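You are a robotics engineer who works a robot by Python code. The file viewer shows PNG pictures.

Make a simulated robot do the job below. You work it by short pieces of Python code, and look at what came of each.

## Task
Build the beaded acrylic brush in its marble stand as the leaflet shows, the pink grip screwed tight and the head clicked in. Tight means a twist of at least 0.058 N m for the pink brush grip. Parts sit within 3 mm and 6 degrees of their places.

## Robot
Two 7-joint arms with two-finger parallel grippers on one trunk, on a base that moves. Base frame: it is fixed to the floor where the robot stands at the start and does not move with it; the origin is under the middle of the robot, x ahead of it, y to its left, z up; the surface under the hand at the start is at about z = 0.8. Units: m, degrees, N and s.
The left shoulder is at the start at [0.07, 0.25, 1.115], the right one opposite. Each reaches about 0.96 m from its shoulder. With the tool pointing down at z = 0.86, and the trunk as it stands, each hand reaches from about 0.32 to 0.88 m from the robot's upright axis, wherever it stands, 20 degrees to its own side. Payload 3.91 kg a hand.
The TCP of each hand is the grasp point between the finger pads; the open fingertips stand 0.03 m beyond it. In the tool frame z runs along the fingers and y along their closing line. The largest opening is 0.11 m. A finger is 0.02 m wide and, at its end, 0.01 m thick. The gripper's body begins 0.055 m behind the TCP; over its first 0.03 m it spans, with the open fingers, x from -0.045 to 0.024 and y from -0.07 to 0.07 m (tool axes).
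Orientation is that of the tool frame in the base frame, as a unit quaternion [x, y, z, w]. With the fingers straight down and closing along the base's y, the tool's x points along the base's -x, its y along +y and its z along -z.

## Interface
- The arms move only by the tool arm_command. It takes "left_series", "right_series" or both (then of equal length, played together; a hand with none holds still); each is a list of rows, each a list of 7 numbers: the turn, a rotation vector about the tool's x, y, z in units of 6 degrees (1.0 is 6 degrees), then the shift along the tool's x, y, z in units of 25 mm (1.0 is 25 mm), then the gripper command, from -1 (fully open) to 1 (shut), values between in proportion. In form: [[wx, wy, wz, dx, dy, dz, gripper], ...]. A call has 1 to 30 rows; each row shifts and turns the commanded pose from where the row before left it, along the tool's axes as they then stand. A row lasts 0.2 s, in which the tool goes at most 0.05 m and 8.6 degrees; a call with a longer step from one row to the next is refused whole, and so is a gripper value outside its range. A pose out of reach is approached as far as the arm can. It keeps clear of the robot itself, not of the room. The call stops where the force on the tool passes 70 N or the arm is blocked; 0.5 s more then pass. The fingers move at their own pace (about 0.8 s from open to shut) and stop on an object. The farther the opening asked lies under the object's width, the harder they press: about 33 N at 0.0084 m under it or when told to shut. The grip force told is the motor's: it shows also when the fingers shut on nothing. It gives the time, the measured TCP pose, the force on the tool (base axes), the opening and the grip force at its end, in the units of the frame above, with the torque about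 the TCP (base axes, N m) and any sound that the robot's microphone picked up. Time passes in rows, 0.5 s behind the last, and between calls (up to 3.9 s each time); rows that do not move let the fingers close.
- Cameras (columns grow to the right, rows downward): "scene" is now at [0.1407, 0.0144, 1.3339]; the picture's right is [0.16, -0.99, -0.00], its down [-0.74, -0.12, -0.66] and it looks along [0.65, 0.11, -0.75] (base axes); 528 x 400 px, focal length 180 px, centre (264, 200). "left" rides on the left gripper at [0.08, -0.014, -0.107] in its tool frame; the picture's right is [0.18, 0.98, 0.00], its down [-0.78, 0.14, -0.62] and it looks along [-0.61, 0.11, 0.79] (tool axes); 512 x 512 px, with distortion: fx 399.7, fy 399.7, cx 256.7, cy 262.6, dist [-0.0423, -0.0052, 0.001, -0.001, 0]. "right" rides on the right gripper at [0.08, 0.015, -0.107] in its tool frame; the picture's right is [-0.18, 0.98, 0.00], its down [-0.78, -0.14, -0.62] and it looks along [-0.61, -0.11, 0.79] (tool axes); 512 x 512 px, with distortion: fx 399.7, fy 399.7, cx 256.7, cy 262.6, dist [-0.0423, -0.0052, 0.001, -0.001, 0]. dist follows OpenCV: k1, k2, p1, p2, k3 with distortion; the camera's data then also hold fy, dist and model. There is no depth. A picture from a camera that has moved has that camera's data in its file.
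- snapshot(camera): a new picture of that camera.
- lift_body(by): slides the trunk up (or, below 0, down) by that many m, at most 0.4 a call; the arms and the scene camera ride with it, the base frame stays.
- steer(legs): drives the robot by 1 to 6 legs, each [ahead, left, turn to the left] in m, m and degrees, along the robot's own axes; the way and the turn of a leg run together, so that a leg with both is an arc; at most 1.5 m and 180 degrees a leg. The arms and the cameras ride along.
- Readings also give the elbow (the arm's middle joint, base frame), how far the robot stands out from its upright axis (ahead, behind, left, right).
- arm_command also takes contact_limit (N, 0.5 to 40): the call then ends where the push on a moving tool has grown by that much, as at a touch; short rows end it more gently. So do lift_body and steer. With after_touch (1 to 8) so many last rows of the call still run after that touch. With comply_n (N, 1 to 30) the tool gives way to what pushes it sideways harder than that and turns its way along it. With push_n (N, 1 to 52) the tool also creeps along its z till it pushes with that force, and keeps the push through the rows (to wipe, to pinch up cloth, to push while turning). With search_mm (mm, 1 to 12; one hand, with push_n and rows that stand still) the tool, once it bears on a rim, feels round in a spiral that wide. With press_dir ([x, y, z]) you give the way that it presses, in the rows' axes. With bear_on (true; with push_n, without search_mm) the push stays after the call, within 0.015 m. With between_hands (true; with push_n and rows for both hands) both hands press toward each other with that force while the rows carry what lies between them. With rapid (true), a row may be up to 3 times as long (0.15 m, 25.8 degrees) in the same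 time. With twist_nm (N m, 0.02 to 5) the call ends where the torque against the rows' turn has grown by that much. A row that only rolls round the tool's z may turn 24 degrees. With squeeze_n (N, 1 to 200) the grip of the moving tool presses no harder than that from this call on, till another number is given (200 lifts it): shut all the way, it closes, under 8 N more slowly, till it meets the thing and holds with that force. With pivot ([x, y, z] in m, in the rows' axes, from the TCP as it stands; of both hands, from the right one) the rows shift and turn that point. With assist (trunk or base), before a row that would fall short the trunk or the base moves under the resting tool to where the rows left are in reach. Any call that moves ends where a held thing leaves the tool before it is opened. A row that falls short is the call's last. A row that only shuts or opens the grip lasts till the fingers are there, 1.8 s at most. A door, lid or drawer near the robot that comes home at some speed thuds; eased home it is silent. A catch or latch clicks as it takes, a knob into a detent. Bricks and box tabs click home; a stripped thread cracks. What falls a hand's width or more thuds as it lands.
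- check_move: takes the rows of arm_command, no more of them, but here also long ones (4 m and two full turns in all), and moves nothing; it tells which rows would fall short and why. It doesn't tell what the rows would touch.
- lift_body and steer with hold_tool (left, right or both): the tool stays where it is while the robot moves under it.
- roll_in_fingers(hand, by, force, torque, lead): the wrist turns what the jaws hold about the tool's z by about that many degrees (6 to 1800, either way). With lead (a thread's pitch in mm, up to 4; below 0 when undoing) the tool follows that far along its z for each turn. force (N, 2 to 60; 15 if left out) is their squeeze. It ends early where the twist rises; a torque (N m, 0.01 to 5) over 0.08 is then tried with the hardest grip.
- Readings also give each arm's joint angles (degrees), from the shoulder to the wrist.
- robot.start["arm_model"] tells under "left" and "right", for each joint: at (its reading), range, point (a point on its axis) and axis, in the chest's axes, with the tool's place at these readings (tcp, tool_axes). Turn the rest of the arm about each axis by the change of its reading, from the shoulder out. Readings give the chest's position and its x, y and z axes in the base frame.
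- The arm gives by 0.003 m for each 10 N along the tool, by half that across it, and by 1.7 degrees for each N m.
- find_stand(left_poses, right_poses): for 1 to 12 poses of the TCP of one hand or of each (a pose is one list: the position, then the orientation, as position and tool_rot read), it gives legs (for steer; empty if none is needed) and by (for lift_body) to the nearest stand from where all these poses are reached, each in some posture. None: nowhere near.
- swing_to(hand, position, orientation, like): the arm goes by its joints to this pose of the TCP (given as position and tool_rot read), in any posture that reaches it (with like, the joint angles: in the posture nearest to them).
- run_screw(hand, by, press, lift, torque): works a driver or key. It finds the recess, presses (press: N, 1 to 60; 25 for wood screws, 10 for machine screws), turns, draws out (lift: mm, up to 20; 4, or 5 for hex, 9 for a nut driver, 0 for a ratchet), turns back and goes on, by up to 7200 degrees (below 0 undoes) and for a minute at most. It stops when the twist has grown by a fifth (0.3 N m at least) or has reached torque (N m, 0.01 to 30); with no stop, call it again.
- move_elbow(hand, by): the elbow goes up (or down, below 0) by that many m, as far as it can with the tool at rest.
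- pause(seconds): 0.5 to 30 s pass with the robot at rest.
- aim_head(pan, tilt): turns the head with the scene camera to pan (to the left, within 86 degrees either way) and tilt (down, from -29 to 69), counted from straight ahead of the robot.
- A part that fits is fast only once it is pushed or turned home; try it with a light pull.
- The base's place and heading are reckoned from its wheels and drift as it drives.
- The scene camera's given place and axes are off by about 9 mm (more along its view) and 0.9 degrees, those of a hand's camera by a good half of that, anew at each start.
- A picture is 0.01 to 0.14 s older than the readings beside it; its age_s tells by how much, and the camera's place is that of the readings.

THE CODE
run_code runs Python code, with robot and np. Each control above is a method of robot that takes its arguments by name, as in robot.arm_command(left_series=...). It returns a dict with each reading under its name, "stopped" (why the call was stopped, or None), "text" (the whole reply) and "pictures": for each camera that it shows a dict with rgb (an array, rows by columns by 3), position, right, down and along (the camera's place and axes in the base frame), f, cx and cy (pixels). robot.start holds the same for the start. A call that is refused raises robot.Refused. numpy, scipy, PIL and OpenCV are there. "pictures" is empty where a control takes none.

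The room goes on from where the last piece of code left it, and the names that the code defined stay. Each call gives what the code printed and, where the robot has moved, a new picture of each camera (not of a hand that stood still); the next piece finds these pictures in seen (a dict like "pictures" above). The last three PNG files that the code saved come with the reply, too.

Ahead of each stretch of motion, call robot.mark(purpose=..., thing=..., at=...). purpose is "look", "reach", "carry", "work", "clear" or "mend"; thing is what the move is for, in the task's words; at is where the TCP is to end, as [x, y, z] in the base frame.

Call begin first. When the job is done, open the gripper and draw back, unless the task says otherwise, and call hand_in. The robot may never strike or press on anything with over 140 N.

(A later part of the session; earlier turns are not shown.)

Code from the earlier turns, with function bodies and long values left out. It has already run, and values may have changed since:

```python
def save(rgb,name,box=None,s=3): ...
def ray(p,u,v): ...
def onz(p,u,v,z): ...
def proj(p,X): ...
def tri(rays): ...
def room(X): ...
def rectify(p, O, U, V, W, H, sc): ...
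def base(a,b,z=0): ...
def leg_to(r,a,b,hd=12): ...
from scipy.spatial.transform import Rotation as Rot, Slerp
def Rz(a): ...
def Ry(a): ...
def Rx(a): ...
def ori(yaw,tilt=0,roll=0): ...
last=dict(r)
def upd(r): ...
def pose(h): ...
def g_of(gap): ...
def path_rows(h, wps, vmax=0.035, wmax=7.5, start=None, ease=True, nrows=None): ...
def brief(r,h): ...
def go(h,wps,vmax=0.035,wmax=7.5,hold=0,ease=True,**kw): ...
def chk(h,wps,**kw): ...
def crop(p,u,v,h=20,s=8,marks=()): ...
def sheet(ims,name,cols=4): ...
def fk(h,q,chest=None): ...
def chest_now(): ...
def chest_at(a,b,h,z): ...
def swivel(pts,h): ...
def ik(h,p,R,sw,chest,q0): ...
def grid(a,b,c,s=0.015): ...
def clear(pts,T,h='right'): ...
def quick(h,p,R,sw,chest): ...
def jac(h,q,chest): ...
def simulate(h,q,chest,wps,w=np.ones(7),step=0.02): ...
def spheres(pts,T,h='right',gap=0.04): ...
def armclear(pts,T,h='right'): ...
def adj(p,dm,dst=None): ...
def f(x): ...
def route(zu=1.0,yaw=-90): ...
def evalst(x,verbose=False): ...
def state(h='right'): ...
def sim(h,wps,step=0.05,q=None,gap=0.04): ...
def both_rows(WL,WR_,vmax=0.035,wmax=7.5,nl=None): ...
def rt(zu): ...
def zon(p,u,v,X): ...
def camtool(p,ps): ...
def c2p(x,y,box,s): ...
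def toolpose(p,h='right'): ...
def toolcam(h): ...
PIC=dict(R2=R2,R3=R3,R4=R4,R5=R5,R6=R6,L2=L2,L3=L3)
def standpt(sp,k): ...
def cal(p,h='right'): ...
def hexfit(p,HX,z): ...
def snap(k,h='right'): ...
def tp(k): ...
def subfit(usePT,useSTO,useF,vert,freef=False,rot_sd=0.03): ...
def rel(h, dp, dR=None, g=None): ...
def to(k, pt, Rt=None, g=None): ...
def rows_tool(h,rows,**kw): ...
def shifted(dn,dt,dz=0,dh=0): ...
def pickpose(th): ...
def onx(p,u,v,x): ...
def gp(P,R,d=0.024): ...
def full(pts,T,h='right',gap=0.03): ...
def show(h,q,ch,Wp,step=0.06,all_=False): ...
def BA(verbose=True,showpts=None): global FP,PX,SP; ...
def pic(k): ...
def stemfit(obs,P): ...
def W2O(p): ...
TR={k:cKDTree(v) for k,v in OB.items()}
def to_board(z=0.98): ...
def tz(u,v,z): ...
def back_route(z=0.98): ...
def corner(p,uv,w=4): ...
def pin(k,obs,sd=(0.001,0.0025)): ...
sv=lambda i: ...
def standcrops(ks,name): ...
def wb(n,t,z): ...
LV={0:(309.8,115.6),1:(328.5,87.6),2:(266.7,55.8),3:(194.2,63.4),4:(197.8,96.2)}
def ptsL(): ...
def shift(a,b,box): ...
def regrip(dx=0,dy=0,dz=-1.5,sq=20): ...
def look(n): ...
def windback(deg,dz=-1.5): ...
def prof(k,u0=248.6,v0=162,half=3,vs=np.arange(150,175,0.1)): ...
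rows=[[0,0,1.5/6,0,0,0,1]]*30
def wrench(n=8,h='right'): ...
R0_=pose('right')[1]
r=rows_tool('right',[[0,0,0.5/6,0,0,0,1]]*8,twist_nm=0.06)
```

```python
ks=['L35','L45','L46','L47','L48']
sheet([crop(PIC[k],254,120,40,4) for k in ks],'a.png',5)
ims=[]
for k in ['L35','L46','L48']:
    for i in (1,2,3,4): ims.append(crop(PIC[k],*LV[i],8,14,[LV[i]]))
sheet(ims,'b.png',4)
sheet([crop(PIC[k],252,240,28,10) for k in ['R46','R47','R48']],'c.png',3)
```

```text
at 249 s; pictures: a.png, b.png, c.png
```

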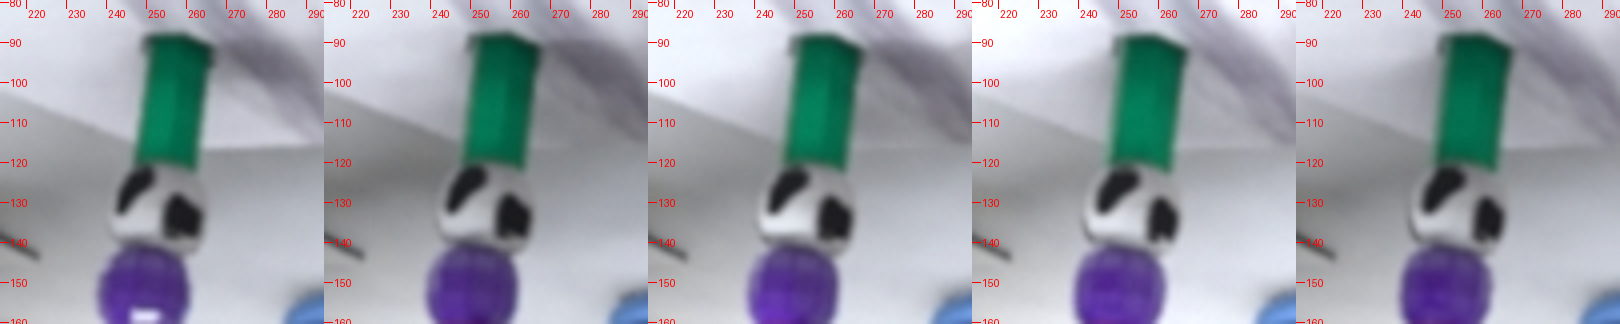

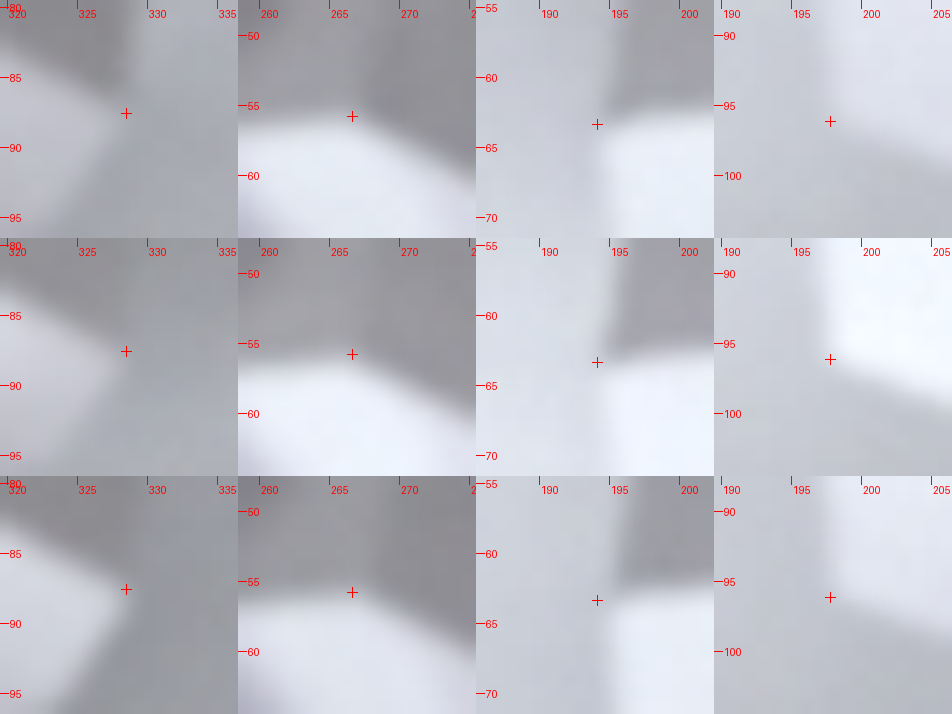

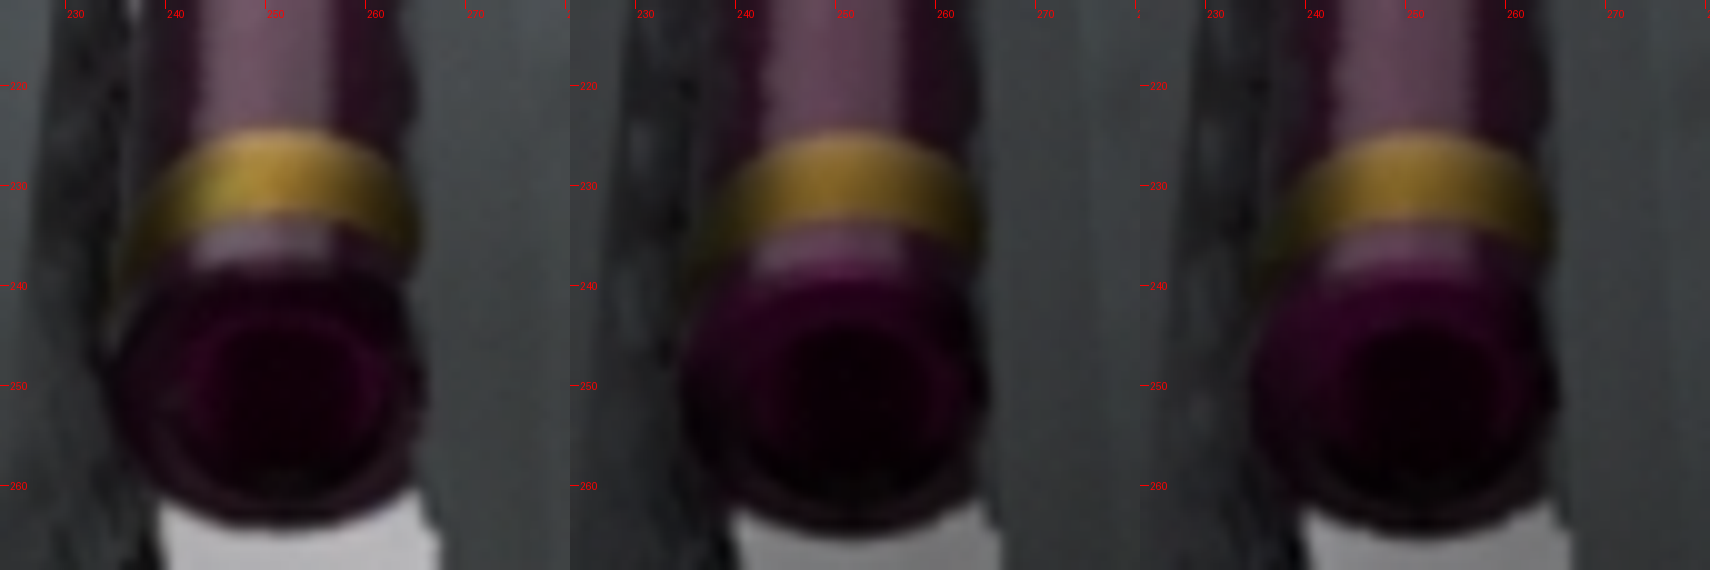

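```python
R0_=pose('right')[1]
r=rows_tool('right',[[0,0,0,0,0,0,1]]*2+[[0,0,1/6,0,0,0,1]]*12,twist_nm=0.05,squeeze_n=200)
print('turned',np.degrees(Rot.from_matrix(R0_.T@pose('right')[1]).as_rotvec()))
F,Mo=wrench(8)
look(49)
```

```text
right stopped: stopped in row 9 (right hand): the torque grew by the amount asked; the commanded pose is now the measured one | room [0.4734 0.1676 0.9429] | zaxis [-0.0068 -0.0101 -0.9999] yaxis [ 0.5977  0.8016 -0.0121] | F [-0.5, -0.2, 0.3] M [0.02, 0.0, 0.08] gap 0.0107 gf 33.0 
  joints [79.0, 9.3, -93.6, 69.6, -98.1, 81.5, -33.0] elbow [ 0.5773 -0.1863  1.1984]
   right joints allow a turn about the tool's z of [210.0, -130.0]
   stopped in row 9 (right hand) the torque grew by the amount asked; the commanded pose is now the measured one
turned [0.0251 0.1468 5.7087]
clock 256.6 F [ 0.12 -0.65  0.25] M [0.0425 0.0088 0.0638] +- [0.0037 0.0077 0.0082] Mz [0.02 0.07 0.07 0.04 0.08 0.08 0.09 0.06] gap [0.0107, 0.0107, 0.0107, 0.0107, 0.0107, 0.0107, 0.0107, 0.0107]
[0.4266 0.2617 0.9437] stand shift [0.27 0.13 0.98]
at 257 s; pictures: scene, right, a.png
```

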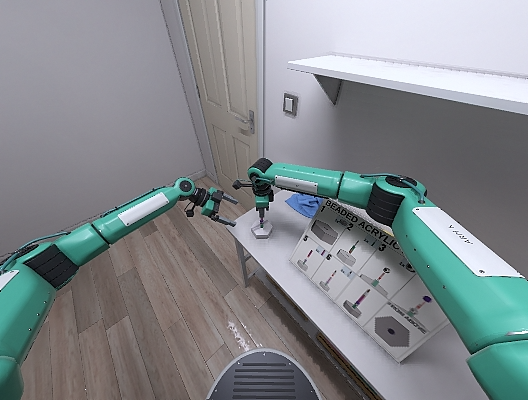

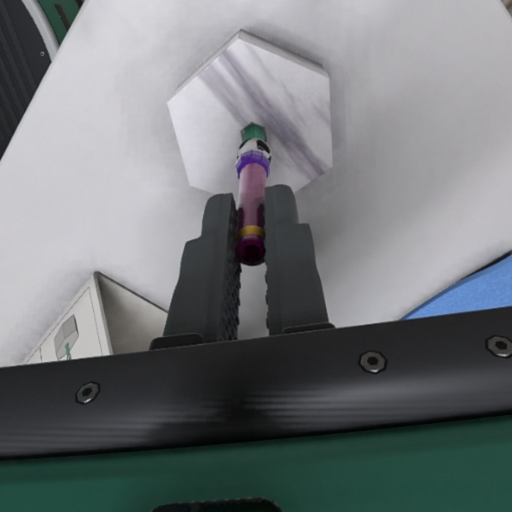

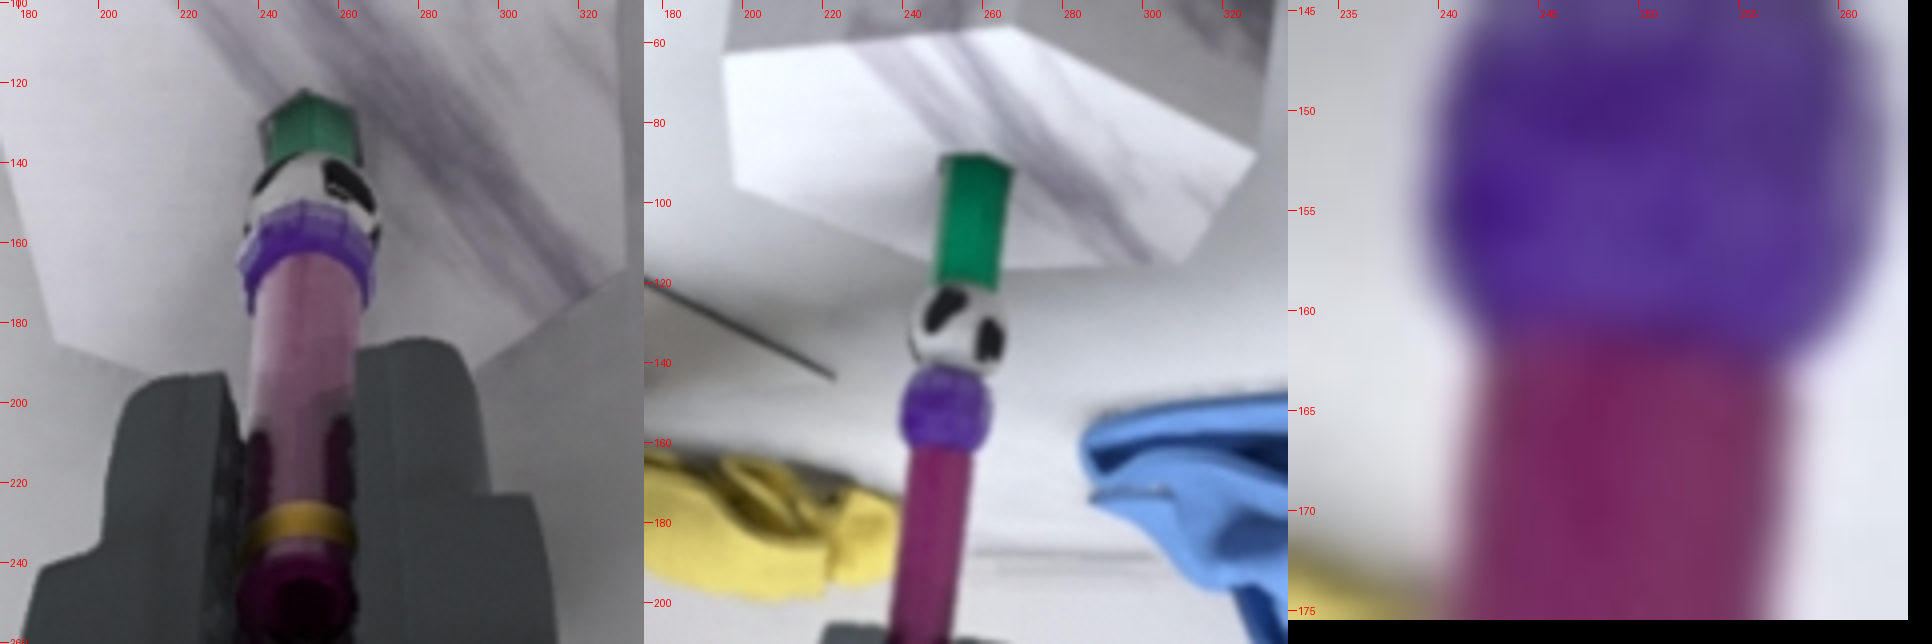

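```python
R0_=pose('right')[1]
r=rows_tool('right',[[0,0,0.625/6,0,0,0,1]]*8,twist_nm=0.06)
print('turned',np.degrees(Rot.from_matrix(R0_.T@pose('right')[1]).as_rotvec()))
F,Mo=wrench(8)
look(50)
```

```text
right stopped: None | room [0.4736 0.1677 0.9429] | zaxis [-0.0081 -0.0116 -0.9999] yaxis [ 0.6646  0.7471 -0.014 ] | F [0.4, -0.7, 1.7] M [0.05, 0.02, 0.08] gap 0.0107 gf 33.0 
  joints [78.9, 9.3, -93.4, 69.5, -98.1, 81.6, -28.3] elbow [ 0.5747 -0.1858  1.1939]
   right joints allow a turn about the tool's z of [200.0, -140.0]
turned [0.0032 0.0348 4.9463]
clock 263.3 F [-0.31 -0.85  3.08] M [ 0.0475 -0.005   0.0588] +- [0.0094 0.0042 0.0052] Mz [0.08 0.06 0.07 0.05 0.06 0.07 0.04 0.04] gap [0.0107, 0.0107, 0.0107, 0.0107, 0.0107, 0.0107, 0.0107, 0.0107]
[0.4274 0.2622 0.9426] stand shift [ 0.5  -0.07  0.98]
at 263 s; pictures: scene, right, a.png
```

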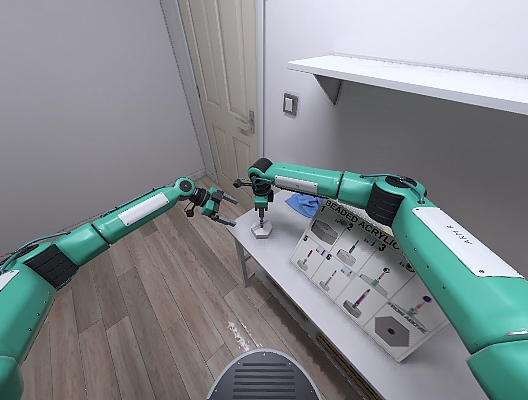

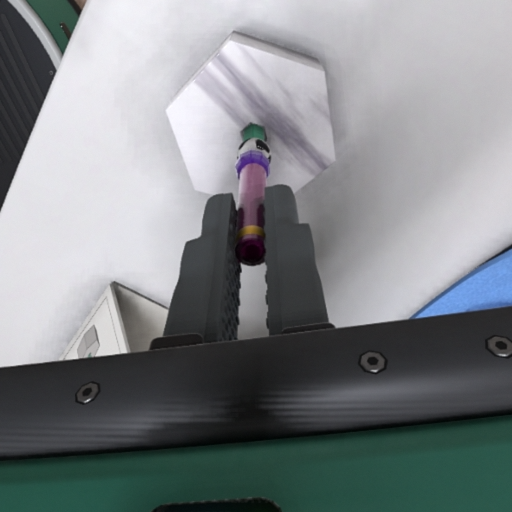

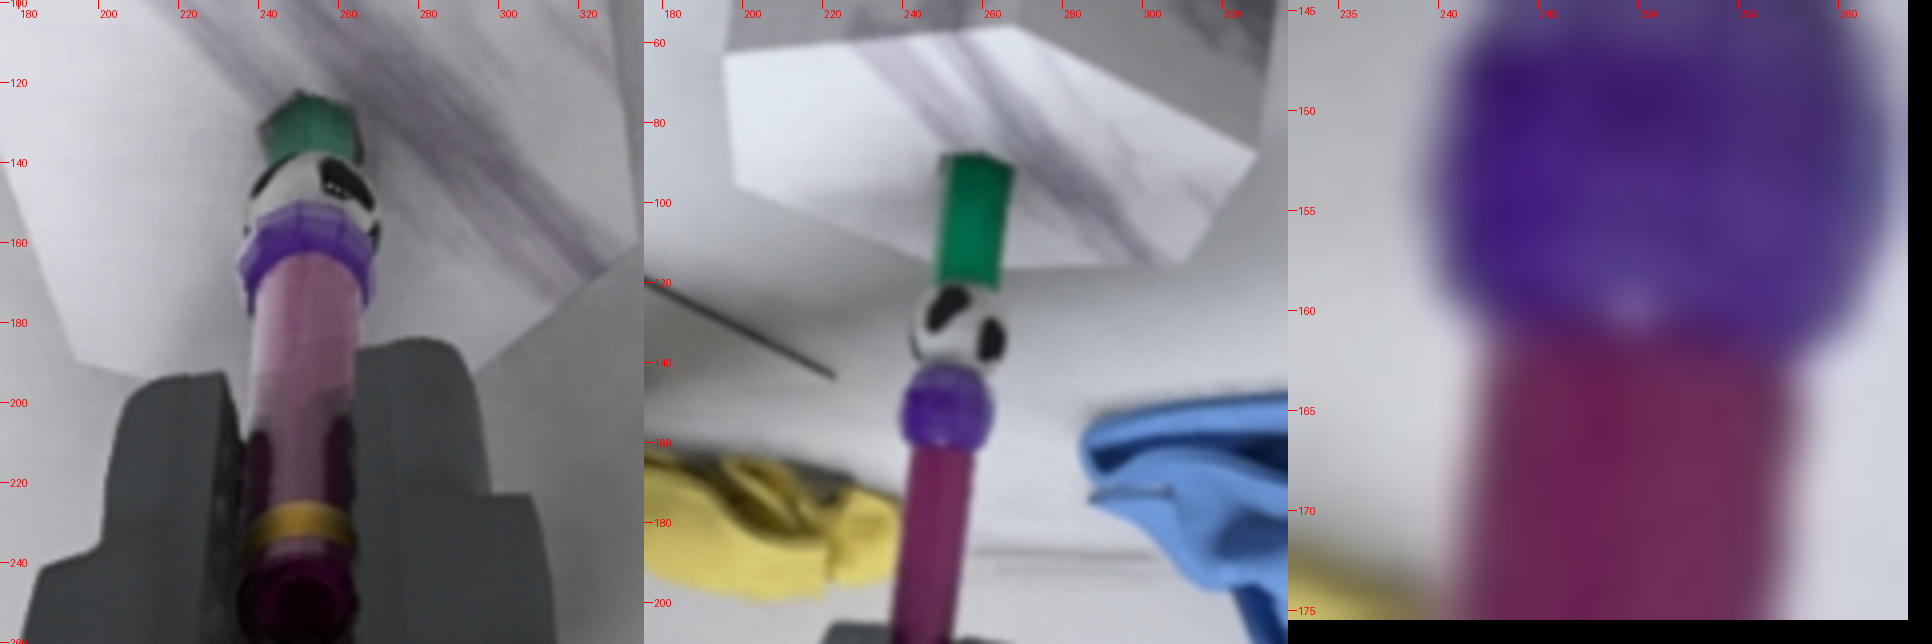

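```python
R0_=pose('right')[1]
r=rows_tool('right',[[0,0,1/6,0,0,0,1]]*10,twist_nm=0.07)
print([x for x in r['text'].split('\n') if not x.startswith(('left','right_','robot','chest','head','trunk','stands'))])
print('turned',np.degrees(Rot.from_matrix(R0_.T@pose('right')[1]).as_rotvec()))
F,Mo=wrench(6)
look(51)
sheet([crop(PIC[k],253,140,28,8) for k in ['R46','R47','R48','R49','R50','R51']],'b.png',3)
sheet([crop(PIC[k],254,120,40,4) for k in ['L46','L47','L48','L49','L50','L51']],'c.png',6)
```

```text
right stopped: None | room [0.4735 0.1676 0.9429] | zaxis [-0.0063 -0.0102 -0.9999] yaxis [ 0.7816  0.6237 -0.0113] | F [-0.5, -0.7, 0.3] M [0.05, 0.04, 0.09] gap 0.0107 gf 32.8 
  joints [78.7, 9.4, -93.1, 69.7, -98.5, 81.8, -18.5] elbow [ 0.5762 -0.1839  1.1947]
   right joints allow a turn about the tool's z of [190.0, -150.0]
['clock: 266.8', "right joints allow a turn about the tool's z of: [190.0, -150.0]"]
turned [0.0172 0.0551 9.6112]
clock 269.9 F [-0.32 -0.55 -0.17] M [0.0467 0.0083 0.0917] +- [0.0076 0.0079 0.006 ] Mz [0.1  0.11 0.1  0.07 0.08 0.09] gap [0.0107, 0.0107, 0.0107, 0.0107, 0.0107, 0.0107]
[0.4274 0.2622 0.9432] stand shift [0.6  0.   0.98]
at 270 s; pictures: scene, right, a.png, b.png, c.png
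```

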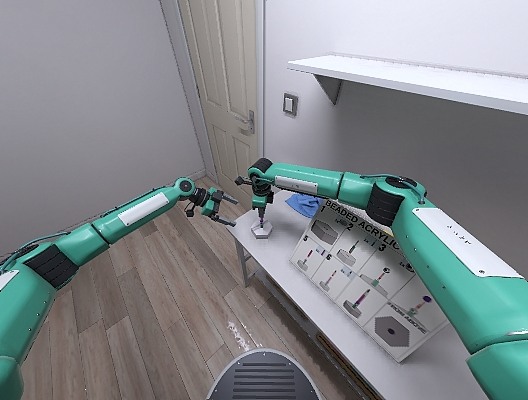

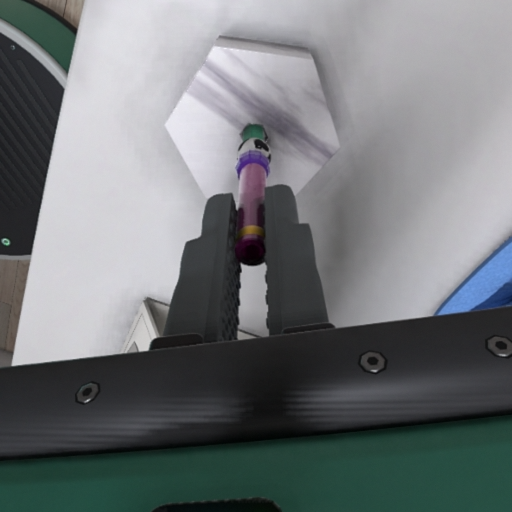

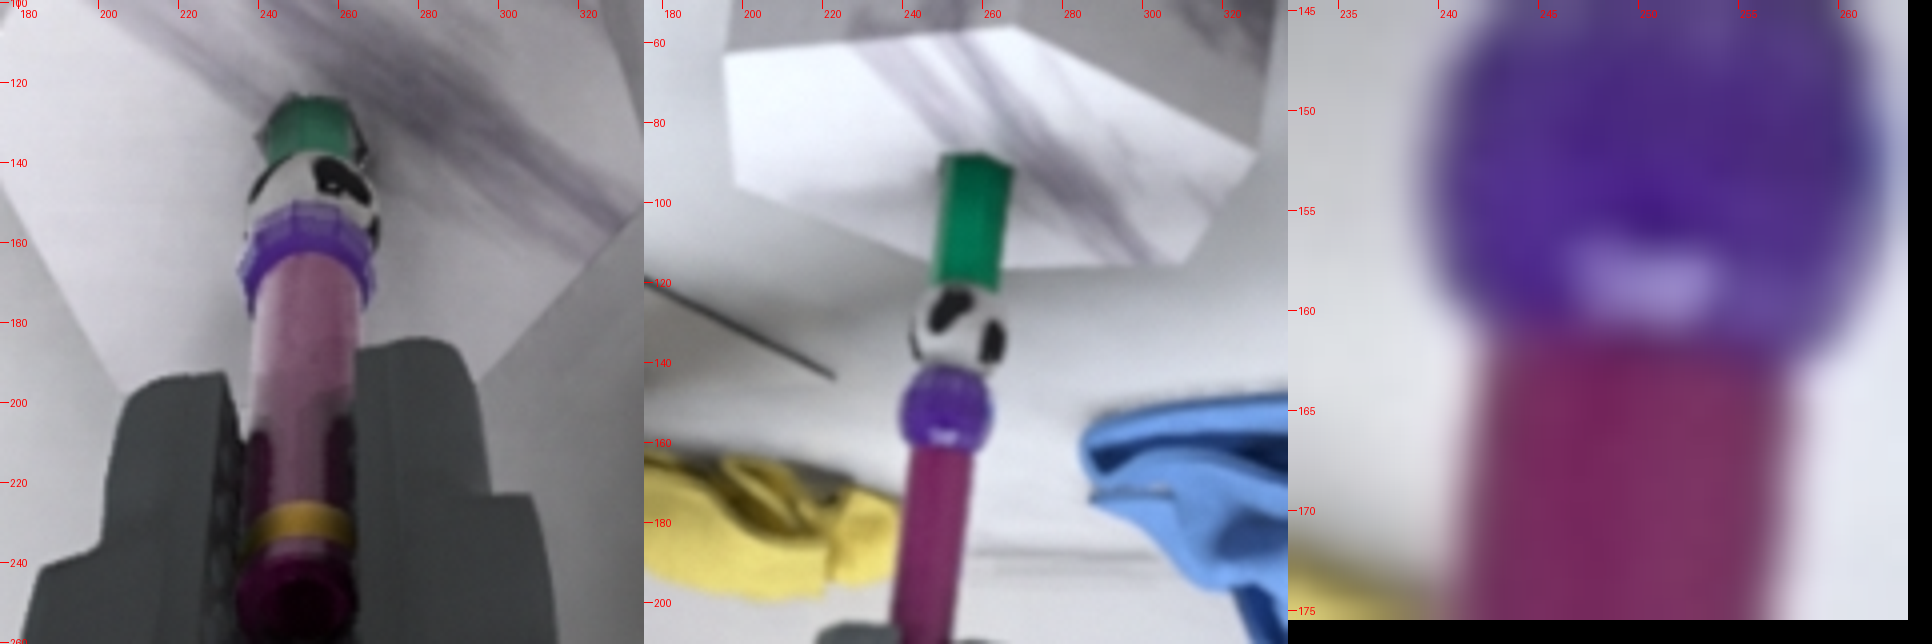

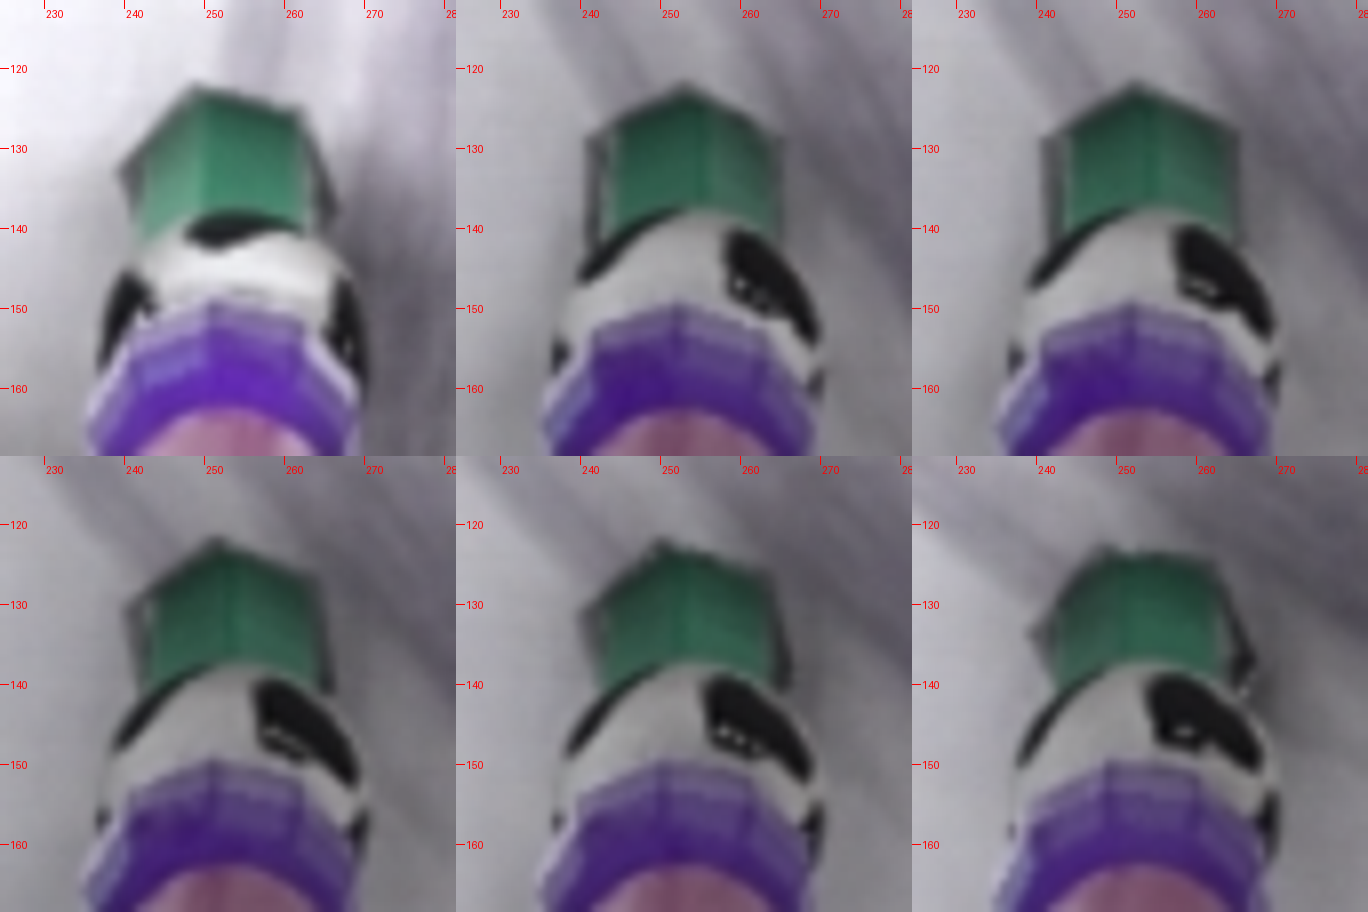

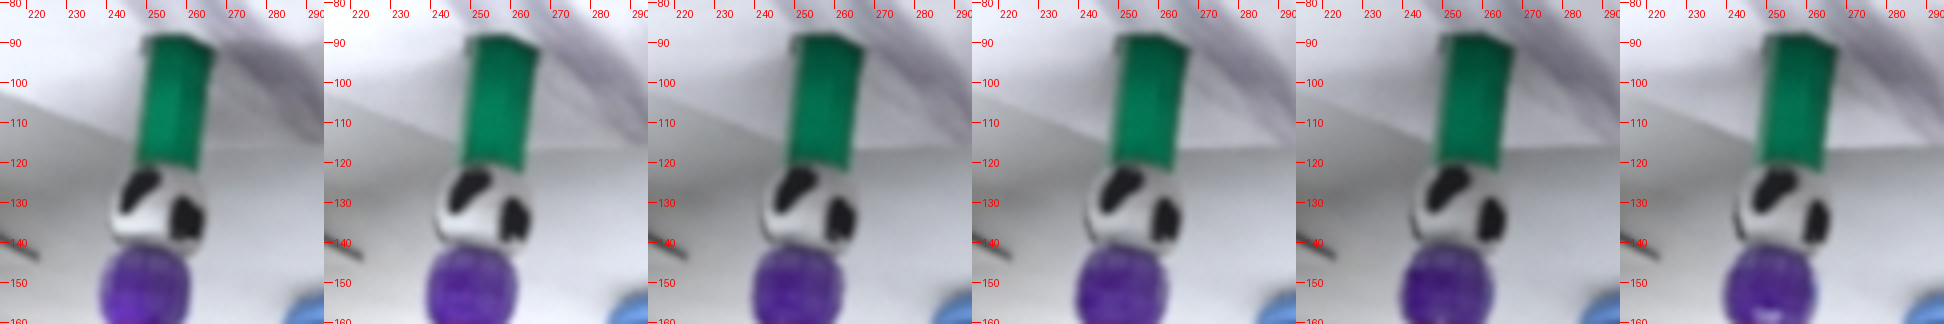

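```python
R0_=pose('right')[1]
r=rows_tool('right',[[0,0,-1.25/6,0,0,0,1]]*16,twist_nm=0.12)
print([x for x in r['text'].split('\n') if not x.startswith(('left','right_','robot','chest','head','trunk','stands'))])
print('turned',np.degrees(Rot.from_matrix(R0_.T@pose('right')[1]).as_rotvec()))
look(52)
sheet([crop(PIC[k],253,140,28,8) for k in ['R35','R36','R47','R48','R51','R52']],'b.png',3)
sheet([crop(PIC[k],254,120,40,4) for k in ['L35','L46','L47','L50','L51','L52']],'c.png',6)
```

```text
right stopped: None | room [0.4723 0.1671 0.9426] | zaxis [-0.0052 -0.013  -0.9999] yaxis [ 0.5287  0.8487 -0.0138] | F [-0.6, -0.1, 0.7] M [0.04, 0.04, -0.04] gap 0.0107 gf 32.5 
  joints [79.1, 9.2, -93.8, 69.4, -97.8, 81.5, -38.0] elbow [ 0.5789 -0.184   1.1962]
   right joints allow a turn about the tool's z of [210.0, -130.0]
['clock: 273.3', "right joints allow a turn about the tool's z of: [210.0, -130.0]"]
turned [  0.0779  -0.1537 -19.6998]
[0.4259 0.2619 0.9449] stand shift [0.35 0.13 0.98]
at 273 s; pictures: scene, right, a.png, b.png, c.png
```

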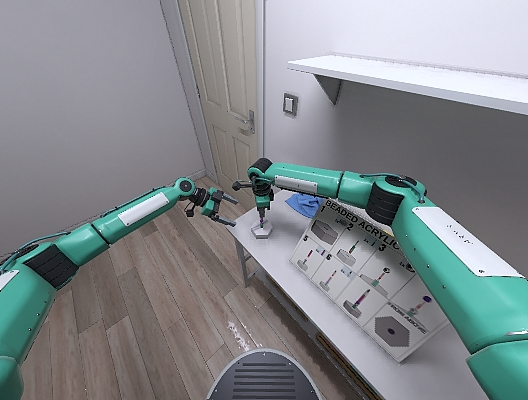

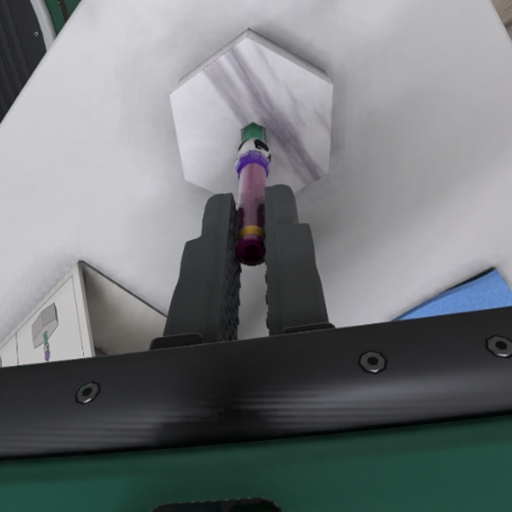

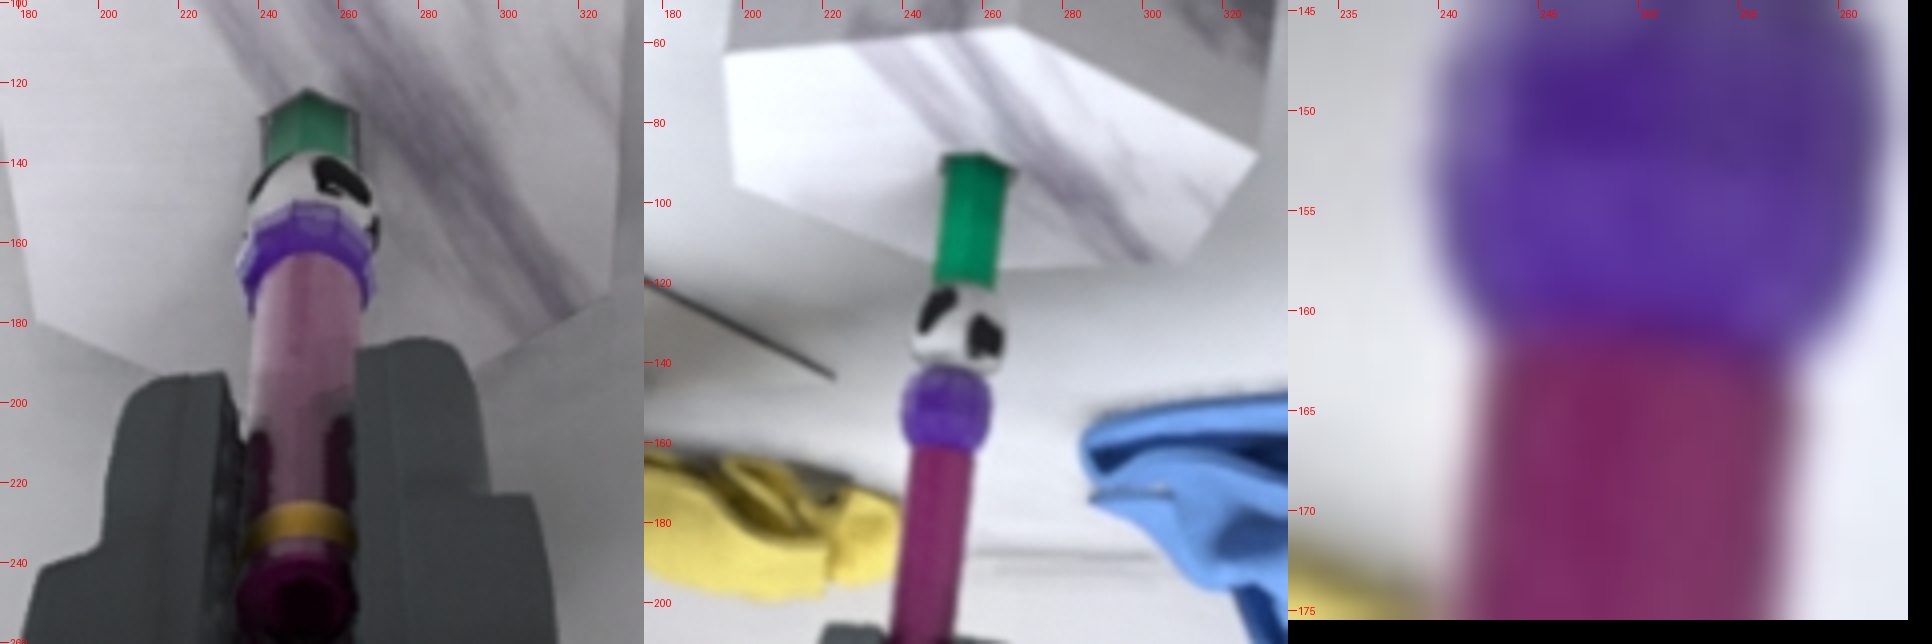

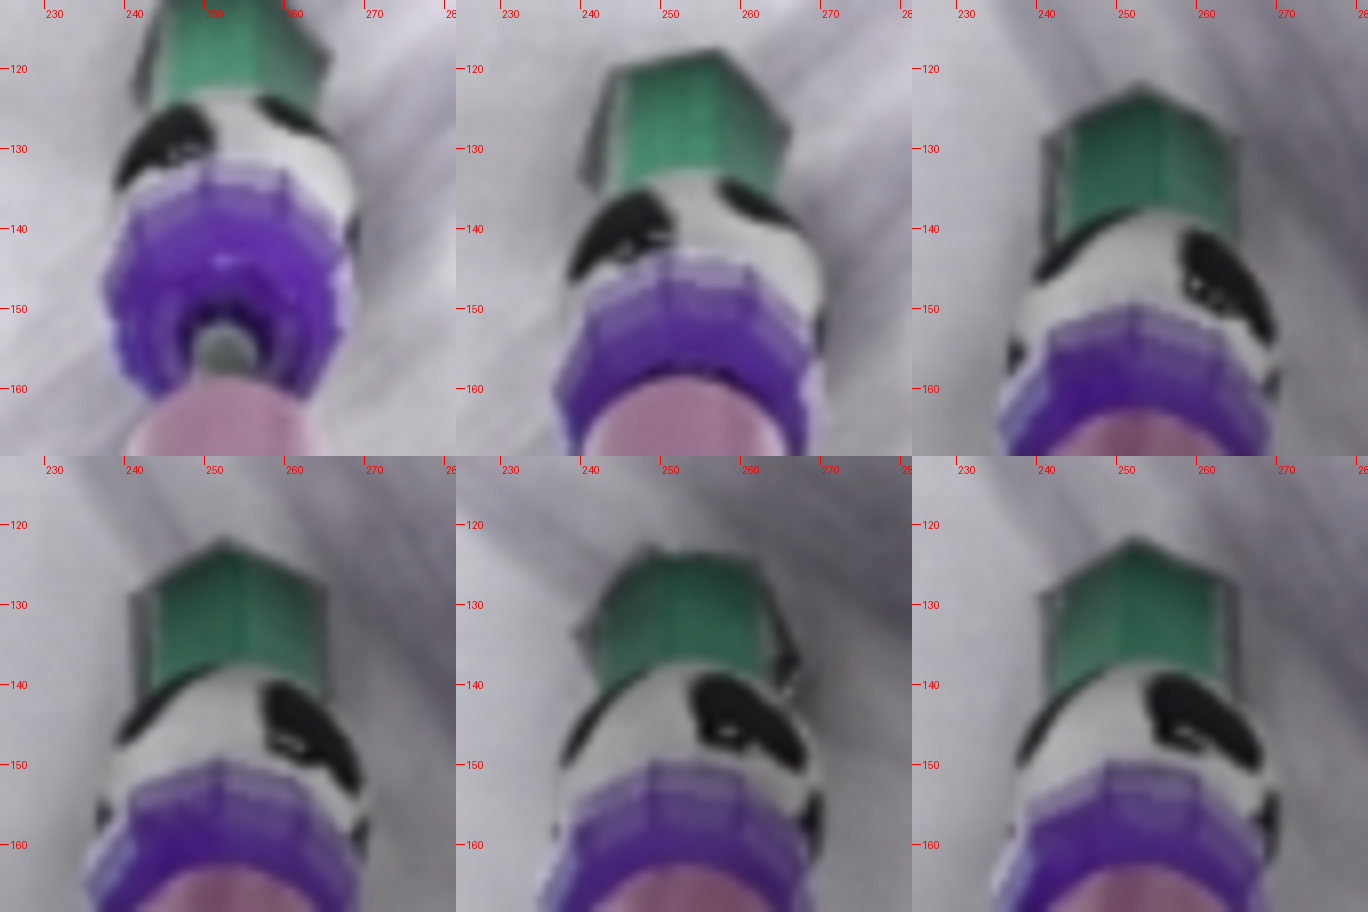

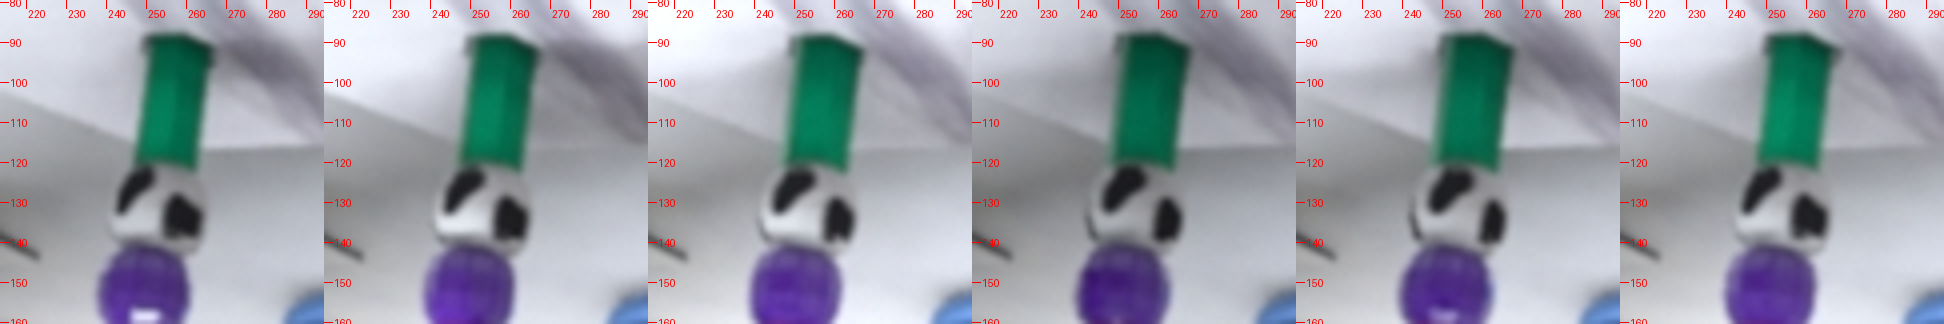

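```python
HH=W2O(PX['hhole']);print(room(HH))
p,R=pose('right')
for yaw in (0,15,30):
    Wh=[(np.r_[p[:2],0.99],ori(-25)),(wb(0.66,0.135,0.99),ori(0)),(wb(0.745,0.075,0.98),ori(10)),(wb(0.78,-0.03,0.98),ori(10)),(wb(0.785,-0.25,0.975),ori(yaw)),(wb(0.81,-0.39,0.95),ori(yaw)),(np.r_[HH[:2],0.915],ori(yaw)),(np.r_[HH[:2],0.86],ori(yaw))]
    print(yaw);show('right',last['right_joint angles'],chest_now(),Wh)
```

```text
[ 0.8404 -0.4173  0.8236]
0
   [0.47 0.17 0.99] [ 82.  10. -91.  71. -97.  85. -44.] -2 [ 0.58 -0.18  1.22] {'leaf': 82, 'shelf': 120, 'wall': 260, 'brk': 235, 'table': 209}
   [0.66 0.14 0.99] [ 83.  17. -91.  54. -94.  84. -93.] -1 [ 0.61 -0.22  1.22] {'leaf': 78, 'shelf': 103, 'wall': 182, 'brk': 127, 'table': 232}
   [0.74 0.08 0.98] [  82.   25.  -91.   53.  -93.   82. -113.] 1 [ 0.64 -0.27  1.22] {'leaf': 80, 'shelf': 100, 'wall': 97, 'brk': 116, 'table': 226}
   [ 0.78 -0.02  0.98] [  82.   41.  -91.   69.  -93.   81. -113.] 2 [ 0.68 -0.37  1.23] {'leaf': 51, 'shelf': 90, 'wall': 61, 'brk': 144, 'table': 230}
   [ 0.78 -0.24  0.98] [  80.   71.  -93.   95.  -94.   78. -106.] 7 [ 0.66 -0.58  1.25] {'leaf': 56, 'shelf': 74, 'wall': 55, 'brk': 166, 'table': 235}
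   [ 0.81 -0.38  0.95] [  78.   86.  -97.   96.  -93.   71. -120.] 13 [ 0.62 -0.67  1.26] {'leaf': 69, 'shelf': 66, 'wall': 29, 'brk': 110, 'table': 223}
   [ 0.84 -0.42  0.92] [  76.   85. -100.   89.  -91.   66. -128.] 18 [ 0.62 -0.67  1.26] {'leaf': 99, 'shelf': 69, 'wall': -1, 'brk': 112, 'table': 206}
   [ 0.84 -0.42  0.86] [  73.   82. -105.   85.  -89.   58. -128.] 24 [ 0.63 -0.65  1.25] {'leaf': 96, 'shelf': 77, 'wall': -1, 'brk': 127, 'table': 154}
15
   [0.47 0.17 0.99] [ 82.  10. -91.  71. -97.  85. -44.] -2 [ 0.58 -0.18  1.22] {'leaf': 82, 'shelf': 120, 'wall': 260, 'brk': 235, 'table': 209}
   [0.66 0.14 0.99] [ 83.  17. -91.  54. -94.  84. -93.] -1 [ 0.61 -0.22  1.22] {'leaf': 78, 'shelf': 103, 'wall': 182, 'brk': 127, 'table': 232}
   [0.74 0.08 0.98] [  82.   25.  -91.   53.  -93.   82. -113.] 1 [ 0.64 -0.27  1.22] {'leaf': 80, 'shelf': 100, 'wall': 97, 'brk': 116, 'table': 226}
   [ 0.78 -0.02  0.98] [  82.   41.  -91.   69.  -93.   81. -113.] 2 [ 0.68 -0.37  1.23] {'leaf': 51, 'shelf': 90, 'wall': 61, 'brk': 144, 'table': 230}
   [ 0.78 -0.24  0.98] [  80.   71.  -94.   95.  -94.   78. -121.] 7 [ 0.66 -0.58  1.25] {'leaf': 56, 'shelf': 74, 'wall': 55, 'brk': 166, 'table': 231}
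   [ 0.81 -0.38  0.95] [  78.   86.  -97.   96.  -93.   71. -135.] 13 [ 0.62 -0.67  1.26] {'leaf': 68, 'shelf': 66, 'wall': 29, 'brk': 110, 'table': 218}
   [ 0.84 -0.42  0.92] [  76.   85. -100.   89.  -91.   66. -143.] 18 [ 0.62 -0.67  1.26] {'leaf': 102, 'shelf': 69, 'wall': -1, 'brk': 112, 'table': 204}
   [ 0.84 -0.42  0.86] [  73.   82. -105.   85.  -89.   58. -143.] 24 [ 0.63 -0.65  1.25] {'leaf': 99, 'shelf': 77, 'wall': -1, 'brk': 127, 'table': 153}
30
   [0.47 0.17 0.99] [ 82.  10. -91.  71. -97.  85. -44.] -2 [ 0.58 -0.18  1.22] {'leaf': 82, 'shelf': 120, 'wall': 260, 'brk': 235, 'table': 209}
   [0.66 0.14 0.99] [ 83.  17. -91.  54. -94.  84. -93.] -1 [ 0.61 -0.22  1.22] {'leaf': 78, 'shelf': 103, 'wall': 182, 'brk': 127, 'table': 232}
   [0.74 0.08 0.98] [  82.   25.  -91.   53.  -93.   82. -113.] 1 [ 0.64 -0.27  1.22] {'leaf': 80, 'shelf': 100, 'wall': 97, 'brk': 116, 'table': 226}
   [ 0.78 -0.02  0.98] [  82.   41.  -91.   69.  -93.   81. -113.] 2 [ 0.68 -0.37  1.23] {'leaf': 51, 'shelf': 90, 'wall': 61, 'brk': 144, 'table': 230}
   [ 0.78 -0.24  0.98] [  80.   71.  -94.   95.  -94.   77. -136.] 7 [ 0.66 -0.58  1.25] {'leaf': 56, 'shelf': 73, 'wall': 50, 'brk': 166, 'table': 228}
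   [ 0.81 -0.38  0.95] [  78.   86.  -97.   96.  -93.   71. -150.] 13 [ 0.62 -0.67  1.26] {'leaf': 73, 'shelf': 66, 'wall': 24, 'brk': 110, 'table': 213}
   [ 0.84 -0.42  0.92] [  76.   85. -101.   89.  -91.   66. -158.] 18 [ 0.62 -0.67  1.26] {'leaf': 113, 'shelf': 69, 'wall': -4, 'brk': 112, 'table': 198}
   [ 0.84 -0.42  0.86] [  73.   82. -105.   85.  -89.   58. -158.] 24 [ 0.63 -0.65  1.25] {'leaf': 110, 'shelf': 77, 'wall': -5, 'brk': 127, 'table': 155}
at 273 s; pictures: none, as the robot has not moved
```

```python
print(list(PIC))
for k,pts in (('R31',[(5,270.3),(130,268),(250,265.3),(500,260)]),('R32',[(20,304),(250,301),(450,296)])):
    print(k,[np.round(room(onz(pic(k),u,v,0.799)),4) for u,v in pts])
print(np.unique(np.round(TR['wall'].data[:,0],3)))
ims=[]
for k in ['R31','R32','R33','R34','R25','R6']:
    c=pic(k);uv=proj(c,PX['hhole']+[0,0,0.022])[0];ims.append(crop(PIC[k],*uv,50,6,[tuple(proj(c,PX['hhole']+[0,0,z])[0]) for z in(0,0.01,0.02,0.03,0.04,0.05)]))
sheet(ims,'a.png',3)
```

```text
['R2', 'R3', 'R4', 'R5', 'R6', 'L2', 'L3', 'R7', 'R8', 'R11', 'L4', 'L5', 'L6', 'L7', 'R12', 'L11', 'R18', 'L17', 'R17', 'R21', 'R25', 'R29', 'L23', 'R31', 'R32', 'R33', 'R34', 'R35', 'L35', 'R36', 'L36', 'R37', 'L37', 'R38', 'L38', 'R39', 'L39', 'R40', 'R41', 'L41', 'R42', 'L42', 'R43', 'L43', 'R44', 'L44', 'R45', 'L45', 'R46', 'L46', 'R47', 'L47', 'R48', 'L48', 'R49', 'L49', 'R50', 'L50', 'R51', 'L51', 'R52', 'L52']
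R31 [array([ 0.9152, -0.5423,  0.799 ]), array([ 0.9139, -0.453 ,  0.799 ]), array([ 0.9122, -0.3702,  0.799 ]), array([ 0.909 , -0.1983,  0.799 ])]
R32 [array([ 0.9132, -0.5172,  0.799 ]), array([ 0.9118, -0.3726,  0.799 ]), array([ 0.9091, -0.2494,  0.799 ])]
[0.901]
at 273 s; pictures: a.png
```

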